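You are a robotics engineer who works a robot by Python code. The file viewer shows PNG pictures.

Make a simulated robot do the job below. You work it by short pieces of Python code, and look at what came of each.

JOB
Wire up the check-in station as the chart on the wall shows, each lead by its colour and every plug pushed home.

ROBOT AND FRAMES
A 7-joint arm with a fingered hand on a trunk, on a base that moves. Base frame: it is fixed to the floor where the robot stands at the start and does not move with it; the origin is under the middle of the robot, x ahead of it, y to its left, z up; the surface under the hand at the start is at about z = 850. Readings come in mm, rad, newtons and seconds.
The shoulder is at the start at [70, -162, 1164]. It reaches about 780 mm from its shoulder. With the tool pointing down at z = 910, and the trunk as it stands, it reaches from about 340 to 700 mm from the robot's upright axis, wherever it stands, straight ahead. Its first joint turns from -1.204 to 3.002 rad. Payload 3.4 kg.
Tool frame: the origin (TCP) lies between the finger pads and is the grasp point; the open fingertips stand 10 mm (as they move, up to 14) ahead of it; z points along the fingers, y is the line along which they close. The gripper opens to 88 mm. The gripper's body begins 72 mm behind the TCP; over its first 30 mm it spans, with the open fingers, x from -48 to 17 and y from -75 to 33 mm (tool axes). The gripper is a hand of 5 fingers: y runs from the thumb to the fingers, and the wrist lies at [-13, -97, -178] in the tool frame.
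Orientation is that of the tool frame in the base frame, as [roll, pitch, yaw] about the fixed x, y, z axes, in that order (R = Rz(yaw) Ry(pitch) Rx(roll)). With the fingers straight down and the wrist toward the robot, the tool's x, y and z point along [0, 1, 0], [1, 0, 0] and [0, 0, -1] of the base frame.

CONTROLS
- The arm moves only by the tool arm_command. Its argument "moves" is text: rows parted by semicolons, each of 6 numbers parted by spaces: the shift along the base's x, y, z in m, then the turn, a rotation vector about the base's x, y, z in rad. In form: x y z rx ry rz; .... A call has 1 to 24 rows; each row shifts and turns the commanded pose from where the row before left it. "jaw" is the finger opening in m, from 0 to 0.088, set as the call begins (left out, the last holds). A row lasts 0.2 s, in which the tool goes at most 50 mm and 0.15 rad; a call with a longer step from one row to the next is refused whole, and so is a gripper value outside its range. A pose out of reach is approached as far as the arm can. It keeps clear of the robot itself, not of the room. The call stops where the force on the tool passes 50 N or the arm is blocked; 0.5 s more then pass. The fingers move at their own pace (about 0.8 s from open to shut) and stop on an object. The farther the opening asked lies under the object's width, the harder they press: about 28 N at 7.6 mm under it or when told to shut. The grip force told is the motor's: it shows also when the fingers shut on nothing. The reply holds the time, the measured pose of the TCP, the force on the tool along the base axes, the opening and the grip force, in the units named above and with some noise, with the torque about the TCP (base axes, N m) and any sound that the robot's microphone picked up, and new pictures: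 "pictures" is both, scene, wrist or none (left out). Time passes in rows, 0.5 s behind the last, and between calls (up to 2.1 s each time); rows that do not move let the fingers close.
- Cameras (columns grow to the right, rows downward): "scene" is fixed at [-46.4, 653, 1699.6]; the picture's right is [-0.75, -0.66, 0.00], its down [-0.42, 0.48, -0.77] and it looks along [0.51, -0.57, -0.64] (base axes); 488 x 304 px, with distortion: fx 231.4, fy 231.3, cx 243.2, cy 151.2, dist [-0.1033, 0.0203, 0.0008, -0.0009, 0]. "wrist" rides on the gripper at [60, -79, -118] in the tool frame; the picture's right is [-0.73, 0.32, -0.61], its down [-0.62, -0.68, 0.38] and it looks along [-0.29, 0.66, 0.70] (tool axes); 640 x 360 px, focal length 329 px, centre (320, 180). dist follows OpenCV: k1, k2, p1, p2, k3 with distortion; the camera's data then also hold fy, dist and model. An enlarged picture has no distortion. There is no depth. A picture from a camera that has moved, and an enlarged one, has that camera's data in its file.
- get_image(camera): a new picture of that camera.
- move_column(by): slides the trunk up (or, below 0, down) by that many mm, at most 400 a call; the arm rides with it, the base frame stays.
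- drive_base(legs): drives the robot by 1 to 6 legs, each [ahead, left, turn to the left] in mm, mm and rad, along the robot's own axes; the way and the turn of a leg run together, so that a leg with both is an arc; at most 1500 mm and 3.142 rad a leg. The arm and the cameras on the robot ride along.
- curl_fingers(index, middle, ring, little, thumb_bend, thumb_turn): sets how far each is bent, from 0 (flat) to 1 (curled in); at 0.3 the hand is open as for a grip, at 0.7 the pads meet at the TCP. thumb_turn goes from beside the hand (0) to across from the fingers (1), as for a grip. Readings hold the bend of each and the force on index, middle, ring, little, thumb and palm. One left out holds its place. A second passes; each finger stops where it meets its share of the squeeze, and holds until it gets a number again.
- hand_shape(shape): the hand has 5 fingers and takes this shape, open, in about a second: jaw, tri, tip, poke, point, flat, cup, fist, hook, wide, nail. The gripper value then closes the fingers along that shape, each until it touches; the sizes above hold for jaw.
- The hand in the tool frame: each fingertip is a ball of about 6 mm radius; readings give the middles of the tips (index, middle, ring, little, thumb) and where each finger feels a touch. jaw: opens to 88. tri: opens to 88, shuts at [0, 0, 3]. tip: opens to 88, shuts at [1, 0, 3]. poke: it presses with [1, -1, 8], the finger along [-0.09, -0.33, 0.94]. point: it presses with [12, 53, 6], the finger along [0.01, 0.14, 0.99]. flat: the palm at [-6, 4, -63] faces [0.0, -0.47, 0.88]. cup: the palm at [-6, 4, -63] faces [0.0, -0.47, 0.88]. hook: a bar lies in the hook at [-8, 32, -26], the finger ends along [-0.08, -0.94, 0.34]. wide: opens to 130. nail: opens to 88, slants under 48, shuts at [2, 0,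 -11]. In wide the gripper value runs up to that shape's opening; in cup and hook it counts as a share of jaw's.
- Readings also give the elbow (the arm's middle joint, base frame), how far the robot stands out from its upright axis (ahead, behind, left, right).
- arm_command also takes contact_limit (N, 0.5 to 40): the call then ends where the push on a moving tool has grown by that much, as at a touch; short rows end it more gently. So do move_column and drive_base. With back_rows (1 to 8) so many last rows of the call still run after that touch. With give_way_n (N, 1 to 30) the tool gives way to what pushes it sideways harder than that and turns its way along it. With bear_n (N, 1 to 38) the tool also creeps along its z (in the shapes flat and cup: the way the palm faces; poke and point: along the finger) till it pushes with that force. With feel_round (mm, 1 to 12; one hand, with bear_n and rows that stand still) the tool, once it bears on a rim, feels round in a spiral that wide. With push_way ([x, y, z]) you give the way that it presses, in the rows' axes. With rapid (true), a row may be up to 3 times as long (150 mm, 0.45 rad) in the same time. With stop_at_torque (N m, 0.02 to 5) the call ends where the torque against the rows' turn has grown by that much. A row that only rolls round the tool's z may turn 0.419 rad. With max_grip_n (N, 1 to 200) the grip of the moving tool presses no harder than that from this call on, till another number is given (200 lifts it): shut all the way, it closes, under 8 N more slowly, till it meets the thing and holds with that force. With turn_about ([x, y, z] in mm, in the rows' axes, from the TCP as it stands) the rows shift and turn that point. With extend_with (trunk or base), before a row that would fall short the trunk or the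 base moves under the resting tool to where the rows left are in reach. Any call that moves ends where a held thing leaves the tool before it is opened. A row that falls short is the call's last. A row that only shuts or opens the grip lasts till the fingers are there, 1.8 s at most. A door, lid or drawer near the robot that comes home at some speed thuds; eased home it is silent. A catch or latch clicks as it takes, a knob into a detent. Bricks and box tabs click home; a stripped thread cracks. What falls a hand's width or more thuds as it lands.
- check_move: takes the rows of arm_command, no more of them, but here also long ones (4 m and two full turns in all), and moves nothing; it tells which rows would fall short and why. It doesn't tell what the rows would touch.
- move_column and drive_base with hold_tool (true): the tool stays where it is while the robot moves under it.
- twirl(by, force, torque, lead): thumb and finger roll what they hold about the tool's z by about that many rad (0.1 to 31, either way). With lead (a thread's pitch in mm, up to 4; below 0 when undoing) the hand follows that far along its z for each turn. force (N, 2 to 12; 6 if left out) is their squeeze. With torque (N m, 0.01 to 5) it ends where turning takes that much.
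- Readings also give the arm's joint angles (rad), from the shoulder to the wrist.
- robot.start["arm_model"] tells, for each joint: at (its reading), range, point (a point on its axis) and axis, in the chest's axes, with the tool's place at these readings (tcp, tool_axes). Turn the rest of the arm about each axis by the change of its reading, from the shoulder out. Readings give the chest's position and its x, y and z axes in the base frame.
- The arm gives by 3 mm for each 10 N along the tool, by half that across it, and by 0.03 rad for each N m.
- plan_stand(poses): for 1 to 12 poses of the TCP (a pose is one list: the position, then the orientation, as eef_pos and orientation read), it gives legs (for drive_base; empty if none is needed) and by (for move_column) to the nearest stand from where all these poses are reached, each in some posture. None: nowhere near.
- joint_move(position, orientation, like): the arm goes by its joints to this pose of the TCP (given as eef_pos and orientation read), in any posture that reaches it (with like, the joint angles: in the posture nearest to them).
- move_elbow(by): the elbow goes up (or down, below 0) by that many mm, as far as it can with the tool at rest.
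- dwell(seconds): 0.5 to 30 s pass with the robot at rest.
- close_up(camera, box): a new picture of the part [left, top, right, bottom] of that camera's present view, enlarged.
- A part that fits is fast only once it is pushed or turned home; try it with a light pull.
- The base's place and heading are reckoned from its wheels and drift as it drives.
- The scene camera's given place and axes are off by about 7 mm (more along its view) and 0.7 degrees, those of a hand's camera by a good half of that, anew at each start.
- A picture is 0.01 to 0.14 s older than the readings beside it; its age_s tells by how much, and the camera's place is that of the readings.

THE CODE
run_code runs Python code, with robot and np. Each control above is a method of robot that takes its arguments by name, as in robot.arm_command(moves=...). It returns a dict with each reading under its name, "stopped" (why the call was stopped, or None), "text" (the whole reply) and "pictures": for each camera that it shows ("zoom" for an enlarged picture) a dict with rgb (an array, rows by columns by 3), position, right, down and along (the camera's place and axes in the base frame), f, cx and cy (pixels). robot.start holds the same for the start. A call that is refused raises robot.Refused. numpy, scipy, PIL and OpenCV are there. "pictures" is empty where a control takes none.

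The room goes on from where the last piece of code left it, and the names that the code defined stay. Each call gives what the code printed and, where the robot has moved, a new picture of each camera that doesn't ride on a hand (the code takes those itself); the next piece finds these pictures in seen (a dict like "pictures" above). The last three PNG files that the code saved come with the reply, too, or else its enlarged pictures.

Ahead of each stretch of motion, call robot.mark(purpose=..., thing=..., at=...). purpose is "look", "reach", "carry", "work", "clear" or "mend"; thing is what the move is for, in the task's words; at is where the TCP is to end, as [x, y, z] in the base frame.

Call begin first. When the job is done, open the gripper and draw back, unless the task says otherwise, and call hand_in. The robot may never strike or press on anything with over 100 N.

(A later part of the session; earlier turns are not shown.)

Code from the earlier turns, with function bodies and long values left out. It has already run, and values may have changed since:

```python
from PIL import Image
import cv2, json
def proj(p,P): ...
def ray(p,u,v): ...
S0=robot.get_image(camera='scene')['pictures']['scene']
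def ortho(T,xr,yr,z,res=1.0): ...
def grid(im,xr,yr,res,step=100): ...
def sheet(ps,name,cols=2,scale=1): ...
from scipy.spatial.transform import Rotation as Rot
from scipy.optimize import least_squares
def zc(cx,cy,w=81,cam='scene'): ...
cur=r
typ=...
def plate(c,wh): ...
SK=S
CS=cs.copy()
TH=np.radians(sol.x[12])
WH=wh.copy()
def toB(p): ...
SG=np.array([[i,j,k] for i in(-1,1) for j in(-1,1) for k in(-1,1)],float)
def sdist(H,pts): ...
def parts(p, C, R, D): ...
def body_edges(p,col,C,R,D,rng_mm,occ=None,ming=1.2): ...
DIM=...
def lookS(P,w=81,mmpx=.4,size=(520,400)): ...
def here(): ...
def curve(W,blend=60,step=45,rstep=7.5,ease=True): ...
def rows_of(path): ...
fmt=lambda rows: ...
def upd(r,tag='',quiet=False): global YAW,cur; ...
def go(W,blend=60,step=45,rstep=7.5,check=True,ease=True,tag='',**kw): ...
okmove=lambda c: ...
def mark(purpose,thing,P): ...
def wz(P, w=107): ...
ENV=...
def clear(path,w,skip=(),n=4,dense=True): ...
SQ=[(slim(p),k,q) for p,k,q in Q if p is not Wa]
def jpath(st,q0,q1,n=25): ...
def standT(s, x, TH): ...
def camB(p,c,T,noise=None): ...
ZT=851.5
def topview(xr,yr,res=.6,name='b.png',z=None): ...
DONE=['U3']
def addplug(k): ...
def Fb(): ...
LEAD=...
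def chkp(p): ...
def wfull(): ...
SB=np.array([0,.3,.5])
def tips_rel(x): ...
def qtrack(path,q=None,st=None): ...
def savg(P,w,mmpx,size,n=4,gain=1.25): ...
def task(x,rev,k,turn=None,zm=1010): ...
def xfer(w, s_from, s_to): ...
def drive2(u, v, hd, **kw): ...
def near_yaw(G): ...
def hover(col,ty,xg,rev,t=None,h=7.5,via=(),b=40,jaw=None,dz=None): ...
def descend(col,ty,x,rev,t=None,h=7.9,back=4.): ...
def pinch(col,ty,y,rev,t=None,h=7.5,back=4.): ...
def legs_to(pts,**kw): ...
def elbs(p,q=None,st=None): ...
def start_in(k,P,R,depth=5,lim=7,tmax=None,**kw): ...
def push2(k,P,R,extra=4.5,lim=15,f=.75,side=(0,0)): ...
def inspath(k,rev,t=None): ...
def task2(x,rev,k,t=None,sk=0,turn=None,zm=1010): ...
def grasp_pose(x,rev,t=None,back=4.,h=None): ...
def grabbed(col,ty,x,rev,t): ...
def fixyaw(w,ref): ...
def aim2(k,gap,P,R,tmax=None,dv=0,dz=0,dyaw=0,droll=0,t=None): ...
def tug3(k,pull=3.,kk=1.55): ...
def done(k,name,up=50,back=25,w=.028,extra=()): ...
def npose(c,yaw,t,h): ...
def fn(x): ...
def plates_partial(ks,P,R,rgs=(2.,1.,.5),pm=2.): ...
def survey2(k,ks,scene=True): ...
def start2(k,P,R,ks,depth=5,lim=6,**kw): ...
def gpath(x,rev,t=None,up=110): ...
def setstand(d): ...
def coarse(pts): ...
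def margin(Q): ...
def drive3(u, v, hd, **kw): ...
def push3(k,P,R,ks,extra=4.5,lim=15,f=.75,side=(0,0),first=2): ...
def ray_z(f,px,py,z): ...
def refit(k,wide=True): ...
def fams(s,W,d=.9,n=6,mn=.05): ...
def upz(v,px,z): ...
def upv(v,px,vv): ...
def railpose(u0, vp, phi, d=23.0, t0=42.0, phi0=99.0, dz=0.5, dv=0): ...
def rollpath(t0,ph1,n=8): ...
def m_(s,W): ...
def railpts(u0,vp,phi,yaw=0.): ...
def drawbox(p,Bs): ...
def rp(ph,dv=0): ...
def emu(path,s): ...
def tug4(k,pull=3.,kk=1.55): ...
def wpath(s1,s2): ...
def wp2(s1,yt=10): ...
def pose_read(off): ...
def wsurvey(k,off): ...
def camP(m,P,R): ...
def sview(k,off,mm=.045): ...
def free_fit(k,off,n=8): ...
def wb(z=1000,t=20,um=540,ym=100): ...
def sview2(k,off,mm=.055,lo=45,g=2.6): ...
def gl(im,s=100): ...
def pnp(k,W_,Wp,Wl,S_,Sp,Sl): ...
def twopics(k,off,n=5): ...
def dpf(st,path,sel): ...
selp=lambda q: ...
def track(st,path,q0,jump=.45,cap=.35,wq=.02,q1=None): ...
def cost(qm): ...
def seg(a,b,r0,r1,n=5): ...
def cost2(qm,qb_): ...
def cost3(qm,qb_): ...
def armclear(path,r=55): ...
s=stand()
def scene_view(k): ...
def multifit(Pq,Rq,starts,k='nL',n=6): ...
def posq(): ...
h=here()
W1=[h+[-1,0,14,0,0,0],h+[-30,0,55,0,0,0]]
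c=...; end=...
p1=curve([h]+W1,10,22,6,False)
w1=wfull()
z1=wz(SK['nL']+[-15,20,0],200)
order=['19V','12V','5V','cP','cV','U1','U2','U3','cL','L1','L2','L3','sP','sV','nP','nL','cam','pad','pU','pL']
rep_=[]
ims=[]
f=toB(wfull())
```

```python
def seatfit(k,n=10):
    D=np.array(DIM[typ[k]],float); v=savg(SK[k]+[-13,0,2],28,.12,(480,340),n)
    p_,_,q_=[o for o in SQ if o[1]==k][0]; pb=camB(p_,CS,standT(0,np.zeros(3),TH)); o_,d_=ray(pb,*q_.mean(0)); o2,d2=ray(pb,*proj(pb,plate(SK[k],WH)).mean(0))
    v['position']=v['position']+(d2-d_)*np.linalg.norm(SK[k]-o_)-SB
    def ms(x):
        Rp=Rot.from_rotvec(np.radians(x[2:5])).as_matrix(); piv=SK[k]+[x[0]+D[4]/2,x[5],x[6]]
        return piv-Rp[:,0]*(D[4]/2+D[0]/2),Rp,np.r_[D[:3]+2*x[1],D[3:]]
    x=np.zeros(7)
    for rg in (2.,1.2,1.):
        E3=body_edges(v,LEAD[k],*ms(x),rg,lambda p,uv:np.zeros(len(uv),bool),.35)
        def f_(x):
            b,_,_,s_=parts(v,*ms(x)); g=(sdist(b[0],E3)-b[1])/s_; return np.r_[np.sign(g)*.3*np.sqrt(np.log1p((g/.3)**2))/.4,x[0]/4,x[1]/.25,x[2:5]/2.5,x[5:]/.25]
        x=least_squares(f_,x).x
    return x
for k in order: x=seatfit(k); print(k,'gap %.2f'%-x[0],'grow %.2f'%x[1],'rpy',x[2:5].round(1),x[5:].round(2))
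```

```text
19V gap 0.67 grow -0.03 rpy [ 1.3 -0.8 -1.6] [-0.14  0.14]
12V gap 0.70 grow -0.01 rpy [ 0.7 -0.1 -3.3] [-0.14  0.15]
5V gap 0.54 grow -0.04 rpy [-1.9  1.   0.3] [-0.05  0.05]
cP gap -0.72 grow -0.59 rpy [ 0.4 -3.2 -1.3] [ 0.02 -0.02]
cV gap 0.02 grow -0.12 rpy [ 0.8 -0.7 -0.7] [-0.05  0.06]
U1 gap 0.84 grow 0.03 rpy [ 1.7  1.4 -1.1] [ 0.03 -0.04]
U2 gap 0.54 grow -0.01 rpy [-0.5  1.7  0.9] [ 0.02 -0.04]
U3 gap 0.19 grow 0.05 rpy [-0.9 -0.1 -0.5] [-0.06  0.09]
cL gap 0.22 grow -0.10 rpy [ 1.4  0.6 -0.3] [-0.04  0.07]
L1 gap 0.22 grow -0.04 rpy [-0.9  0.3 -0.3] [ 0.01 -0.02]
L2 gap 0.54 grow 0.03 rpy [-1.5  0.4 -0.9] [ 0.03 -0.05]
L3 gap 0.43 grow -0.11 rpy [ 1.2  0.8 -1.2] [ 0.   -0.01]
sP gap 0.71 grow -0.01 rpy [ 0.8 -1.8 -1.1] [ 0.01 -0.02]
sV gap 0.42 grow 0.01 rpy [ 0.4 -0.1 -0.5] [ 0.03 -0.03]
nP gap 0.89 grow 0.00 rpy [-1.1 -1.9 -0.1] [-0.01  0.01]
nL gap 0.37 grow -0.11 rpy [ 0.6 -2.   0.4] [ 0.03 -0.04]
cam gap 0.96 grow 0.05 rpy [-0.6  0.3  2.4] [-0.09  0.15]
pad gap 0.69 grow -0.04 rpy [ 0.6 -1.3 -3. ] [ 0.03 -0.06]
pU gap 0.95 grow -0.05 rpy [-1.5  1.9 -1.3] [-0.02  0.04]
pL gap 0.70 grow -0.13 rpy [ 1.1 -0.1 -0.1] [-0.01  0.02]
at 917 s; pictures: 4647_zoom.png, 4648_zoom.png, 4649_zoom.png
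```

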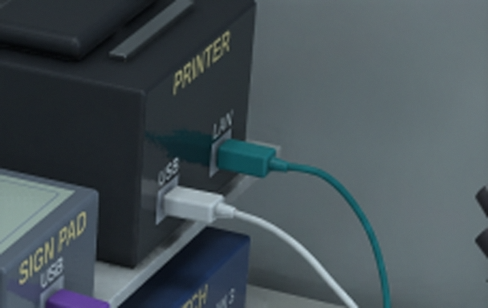

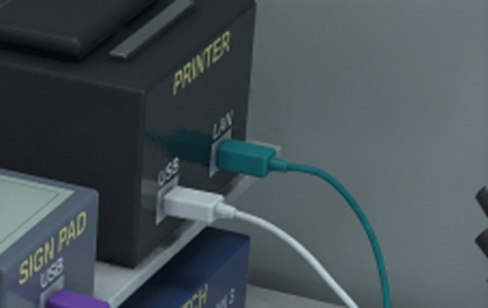

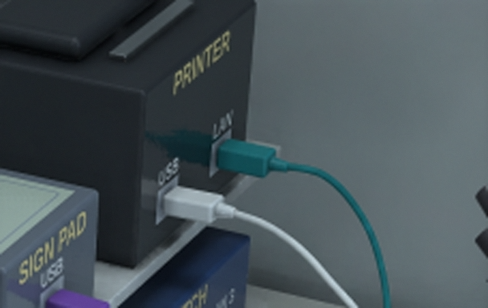

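```python
xr,yr=(280,860),(-1066,420)
a0=grid(ortho([toB(S0)],xr,yr,ZT+2,1.0),xr,yr,1.0)
a1=grid(ortho([toB(robot.get_image(camera='scene')['pictures']['scene'])],xr,yr,ZT+2,1.0),xr,yr,1.0)
Image.fromarray(np.vstack([a0,a1])).save('a.png')
b1=topview((620,760),(-800,-420),.3,'b.png',z=ZT+5)
print({k:np.round(ENV[k][0],1).tolist() for k in ('rail','fork1','fork2','rail1','frame','sink','tray','nut1','nut2','nut3','nut4','ybar')})
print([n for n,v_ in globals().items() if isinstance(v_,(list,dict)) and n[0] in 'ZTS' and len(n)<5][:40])
```

```text
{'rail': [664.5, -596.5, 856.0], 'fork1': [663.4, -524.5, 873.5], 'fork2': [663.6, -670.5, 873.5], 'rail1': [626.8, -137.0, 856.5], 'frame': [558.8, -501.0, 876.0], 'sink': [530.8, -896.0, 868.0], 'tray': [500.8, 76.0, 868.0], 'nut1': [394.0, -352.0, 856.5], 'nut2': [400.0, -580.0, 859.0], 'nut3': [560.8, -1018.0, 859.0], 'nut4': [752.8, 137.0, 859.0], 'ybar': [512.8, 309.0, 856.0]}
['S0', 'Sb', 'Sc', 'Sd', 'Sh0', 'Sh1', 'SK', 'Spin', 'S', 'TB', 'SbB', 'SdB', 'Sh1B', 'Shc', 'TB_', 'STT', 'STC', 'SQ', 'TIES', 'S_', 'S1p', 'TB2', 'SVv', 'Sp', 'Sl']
at 917 s; pictures: a.png, b.png
```

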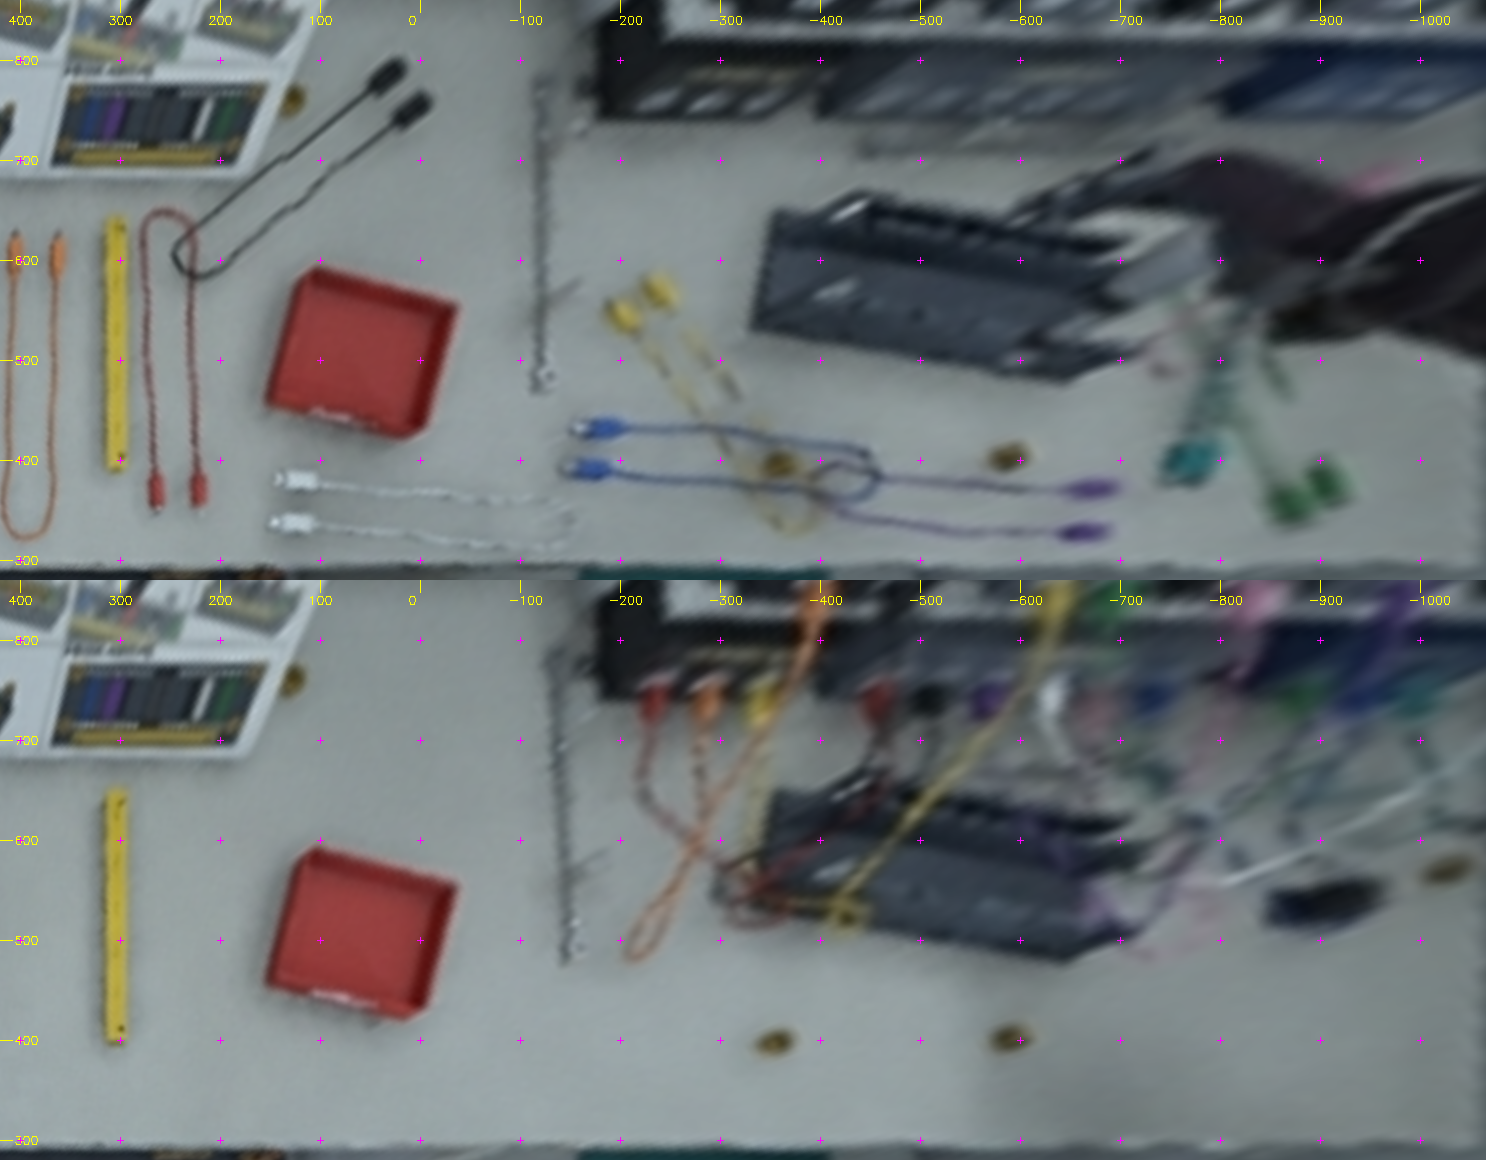

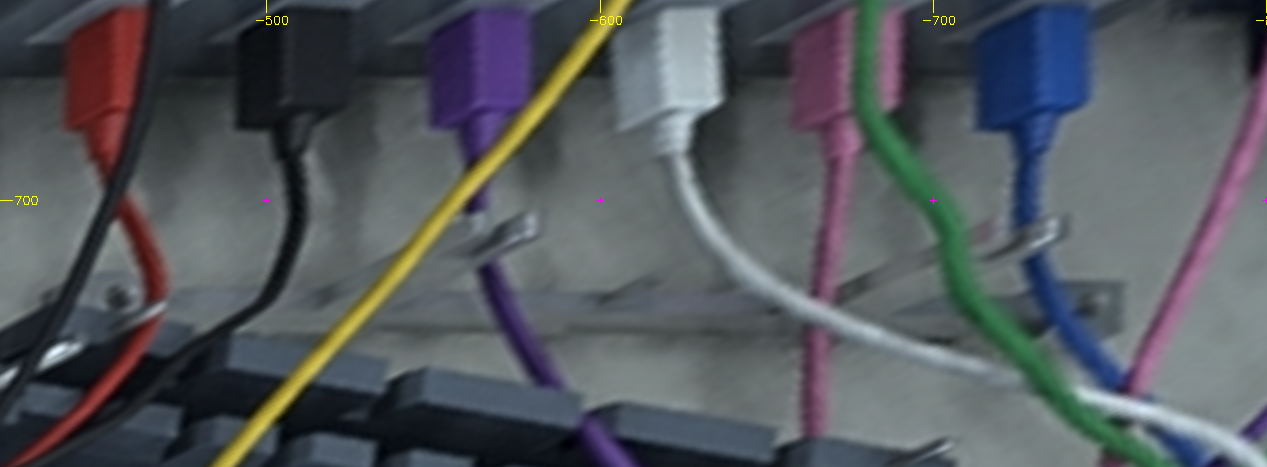

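```python
xr,yr=(640,740),(-760,-430)
cur_=[toB(robot.get_image(camera='scene')['pictures']['scene']) for i in range(6)]; c_=cur_[0]; c_['rgb']=np.mean([q['rgb'] for q in cur_],0).astype(np.uint8)
o0=np.asarray(ortho([toB(S0)],xr,yr,ZT+5,.25)).astype(float); o1=np.asarray(ortho([c_],xr,yr,ZT+5,.25)).astype(float)
st=lambda o:np.clip((o-np.percentile(o,5))/(np.percentile(o,99)-np.percentile(o,5))*255,0,255).astype(np.uint8)
Image.fromarray(np.vstack([grid(st(o0),xr,yr,.25),grid(st(o1),xr,yr,.25)])).save('a.png')
for nm,o in (('start',o0),('now',o1)):
    pr=o[:,int(150/.25):int(185/.25)].mean((1,2)); us=xr[1]-np.arange(len(pr))*.25; print(nm,[(int(u),int(p)) for u,p in zip(us[::16],pr[::16])])
z=zc(232,55,100); Image.fromarray(cv2.resize(np.asarray(z['rgb']),None,fx=2,fy=2,interpolation=cv2.INTER_CUBIC)).save('b.png')
```

```text
start [(740, 71), (736, 80), (732, 89), (728, 94), (724, 93), (720, 89), (716, 84), (712, 83), (708, 86), (704, 94), (700, 104), (696, 113), (692, 119), (688, 122), (684, 123), (680, 125), (676, 125), (672, 125), (668, 122), (664, 113), (660, 101), (656, 88), (652, 74), (648, 68), (644, 71)]
now [(740, 88), (736, 88), (732, 89), (728, 91), (724, 94), (720, 97), (716, 97), (712, 95), (708, 95), (704, 96), (700, 100), (696, 104), (692, 108), (688, 111), (684, 113), (680, 112), (676, 106), (672, 96), (668, 88), (664, 86), (660, 90), (656, 98), (652, 102), (648, 103), (644, 101)]
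at 917 s; pictures: a.png, b.png
```

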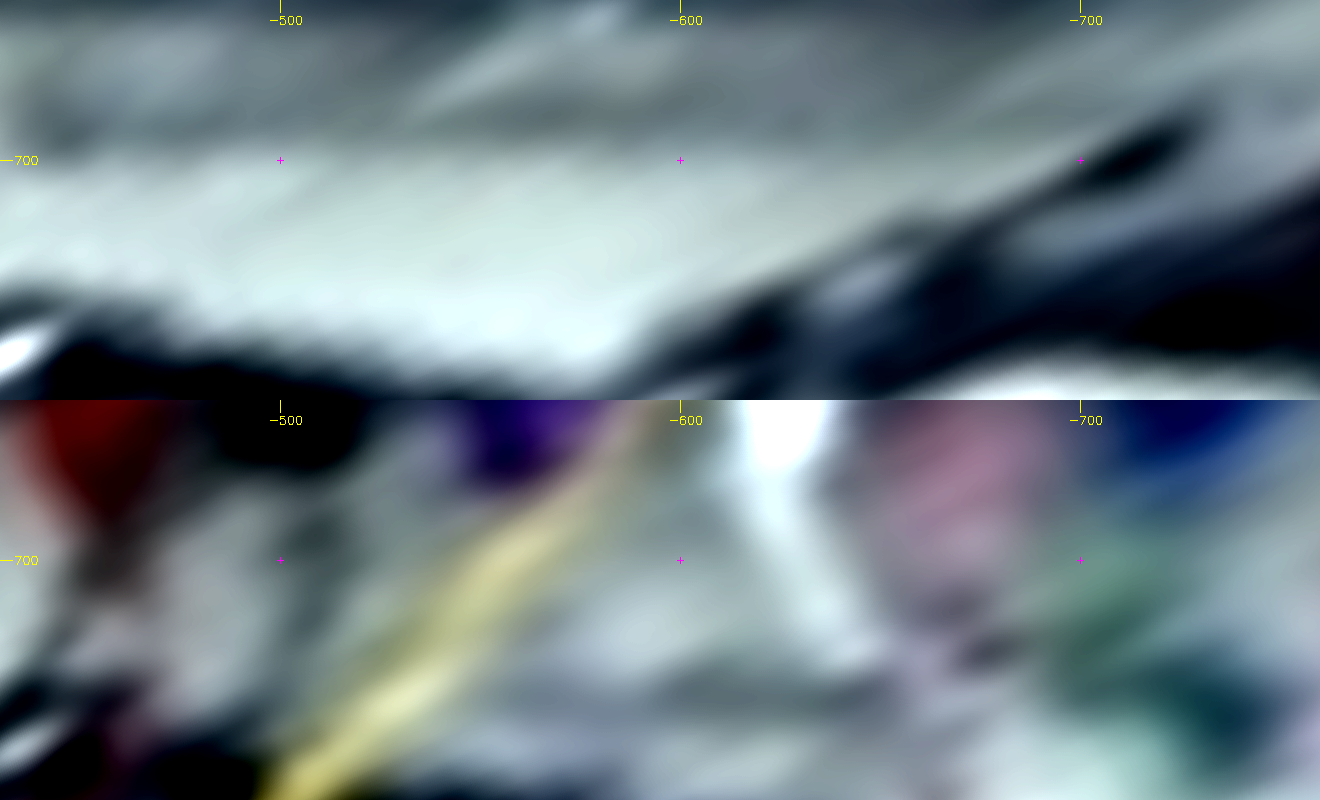

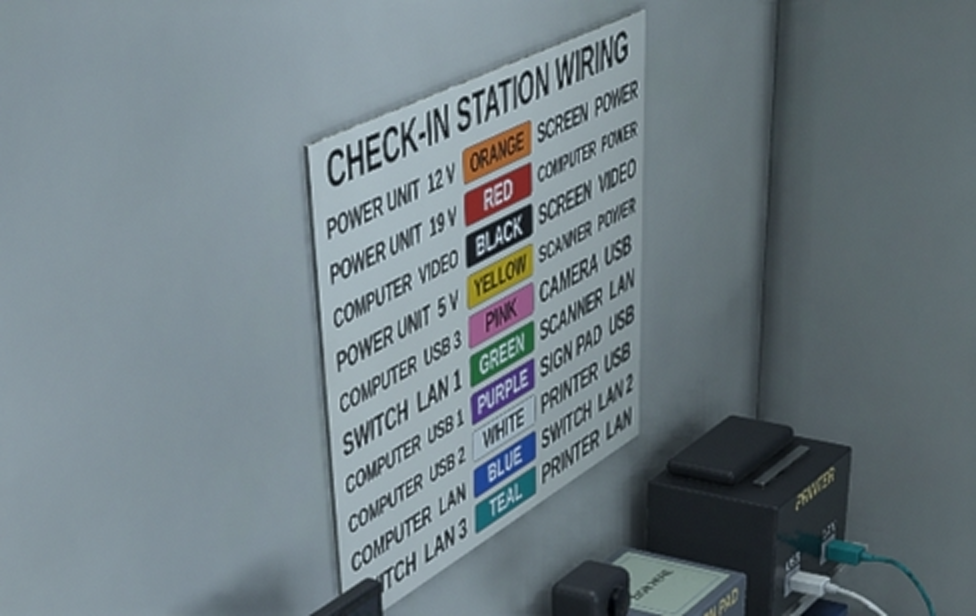

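```python
def boxov(v,ks):
    im=np.clip(np.asarray(v['rgb'])*1.3,0,255).astype(np.uint8).copy()
    for k in ks:
        c,e,R_=ENV[k]; P_=c+(SG*e)@R_.T; uv=proj(v,P_)
        for i in range(8):
            for j in range(i):
                if np.sum(SG[i]!=SG[j])==1: cv2.line(im,tuple(uv[i].round().astype(int)),tuple(uv[j].round().astype(int)),(255,0,0),1)
    return im
i1=boxov(savg(np.array([665,-690,865.]),60,.16,(760,480),5),['rail','fork2'])
i2=boxov(savg(np.array([665,-520,865.]),60,.16,(760,480),5),['rail','fork1'])
i3=boxov(savg(np.array([545,-950,865.]),70,.2,(760,480),3),['sink','nut3'])
i4=boxov(lookS(np.array([630,-137,865.]),150,.42,(760,480)),['rail1'])
Image.fromarray(np.vstack([np.hstack([i1,i2]),np.hstack([i3,i4])])).save('a.png')
print(here().round(),cur['grip_width'],Fb())
```

```text
[ 468. -603. 1095.  175.  -35.   -0.] 69.8 [-0.37  0.69 -0.6 ]
at 917 s; pictures: a.png
```

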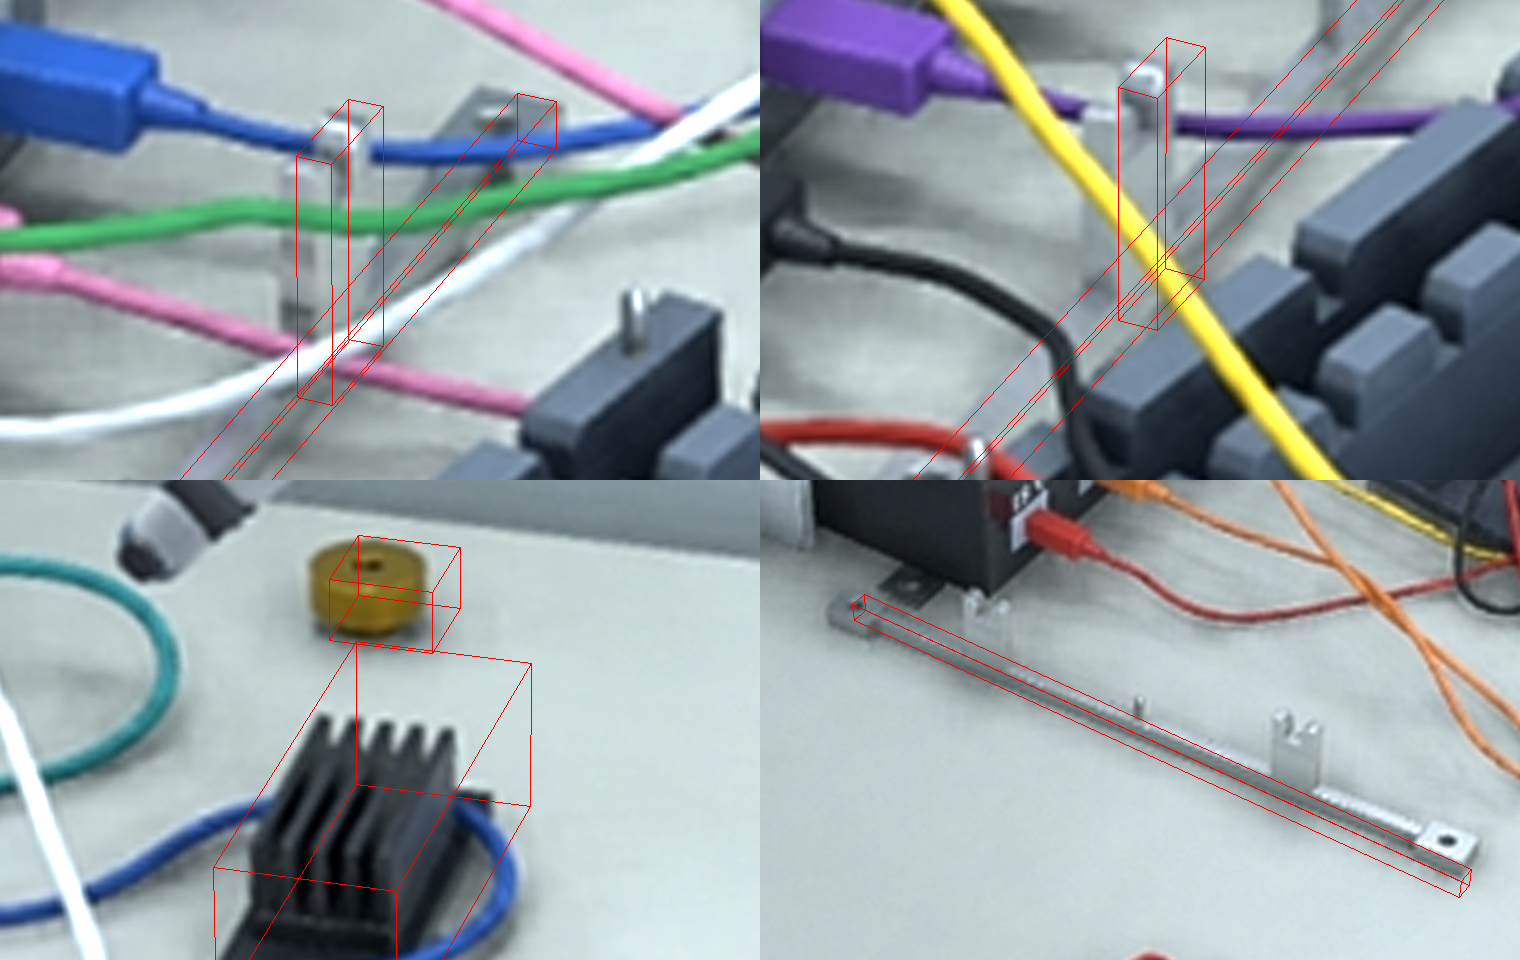

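Request:
hand_in()

```text
Handed in.
```

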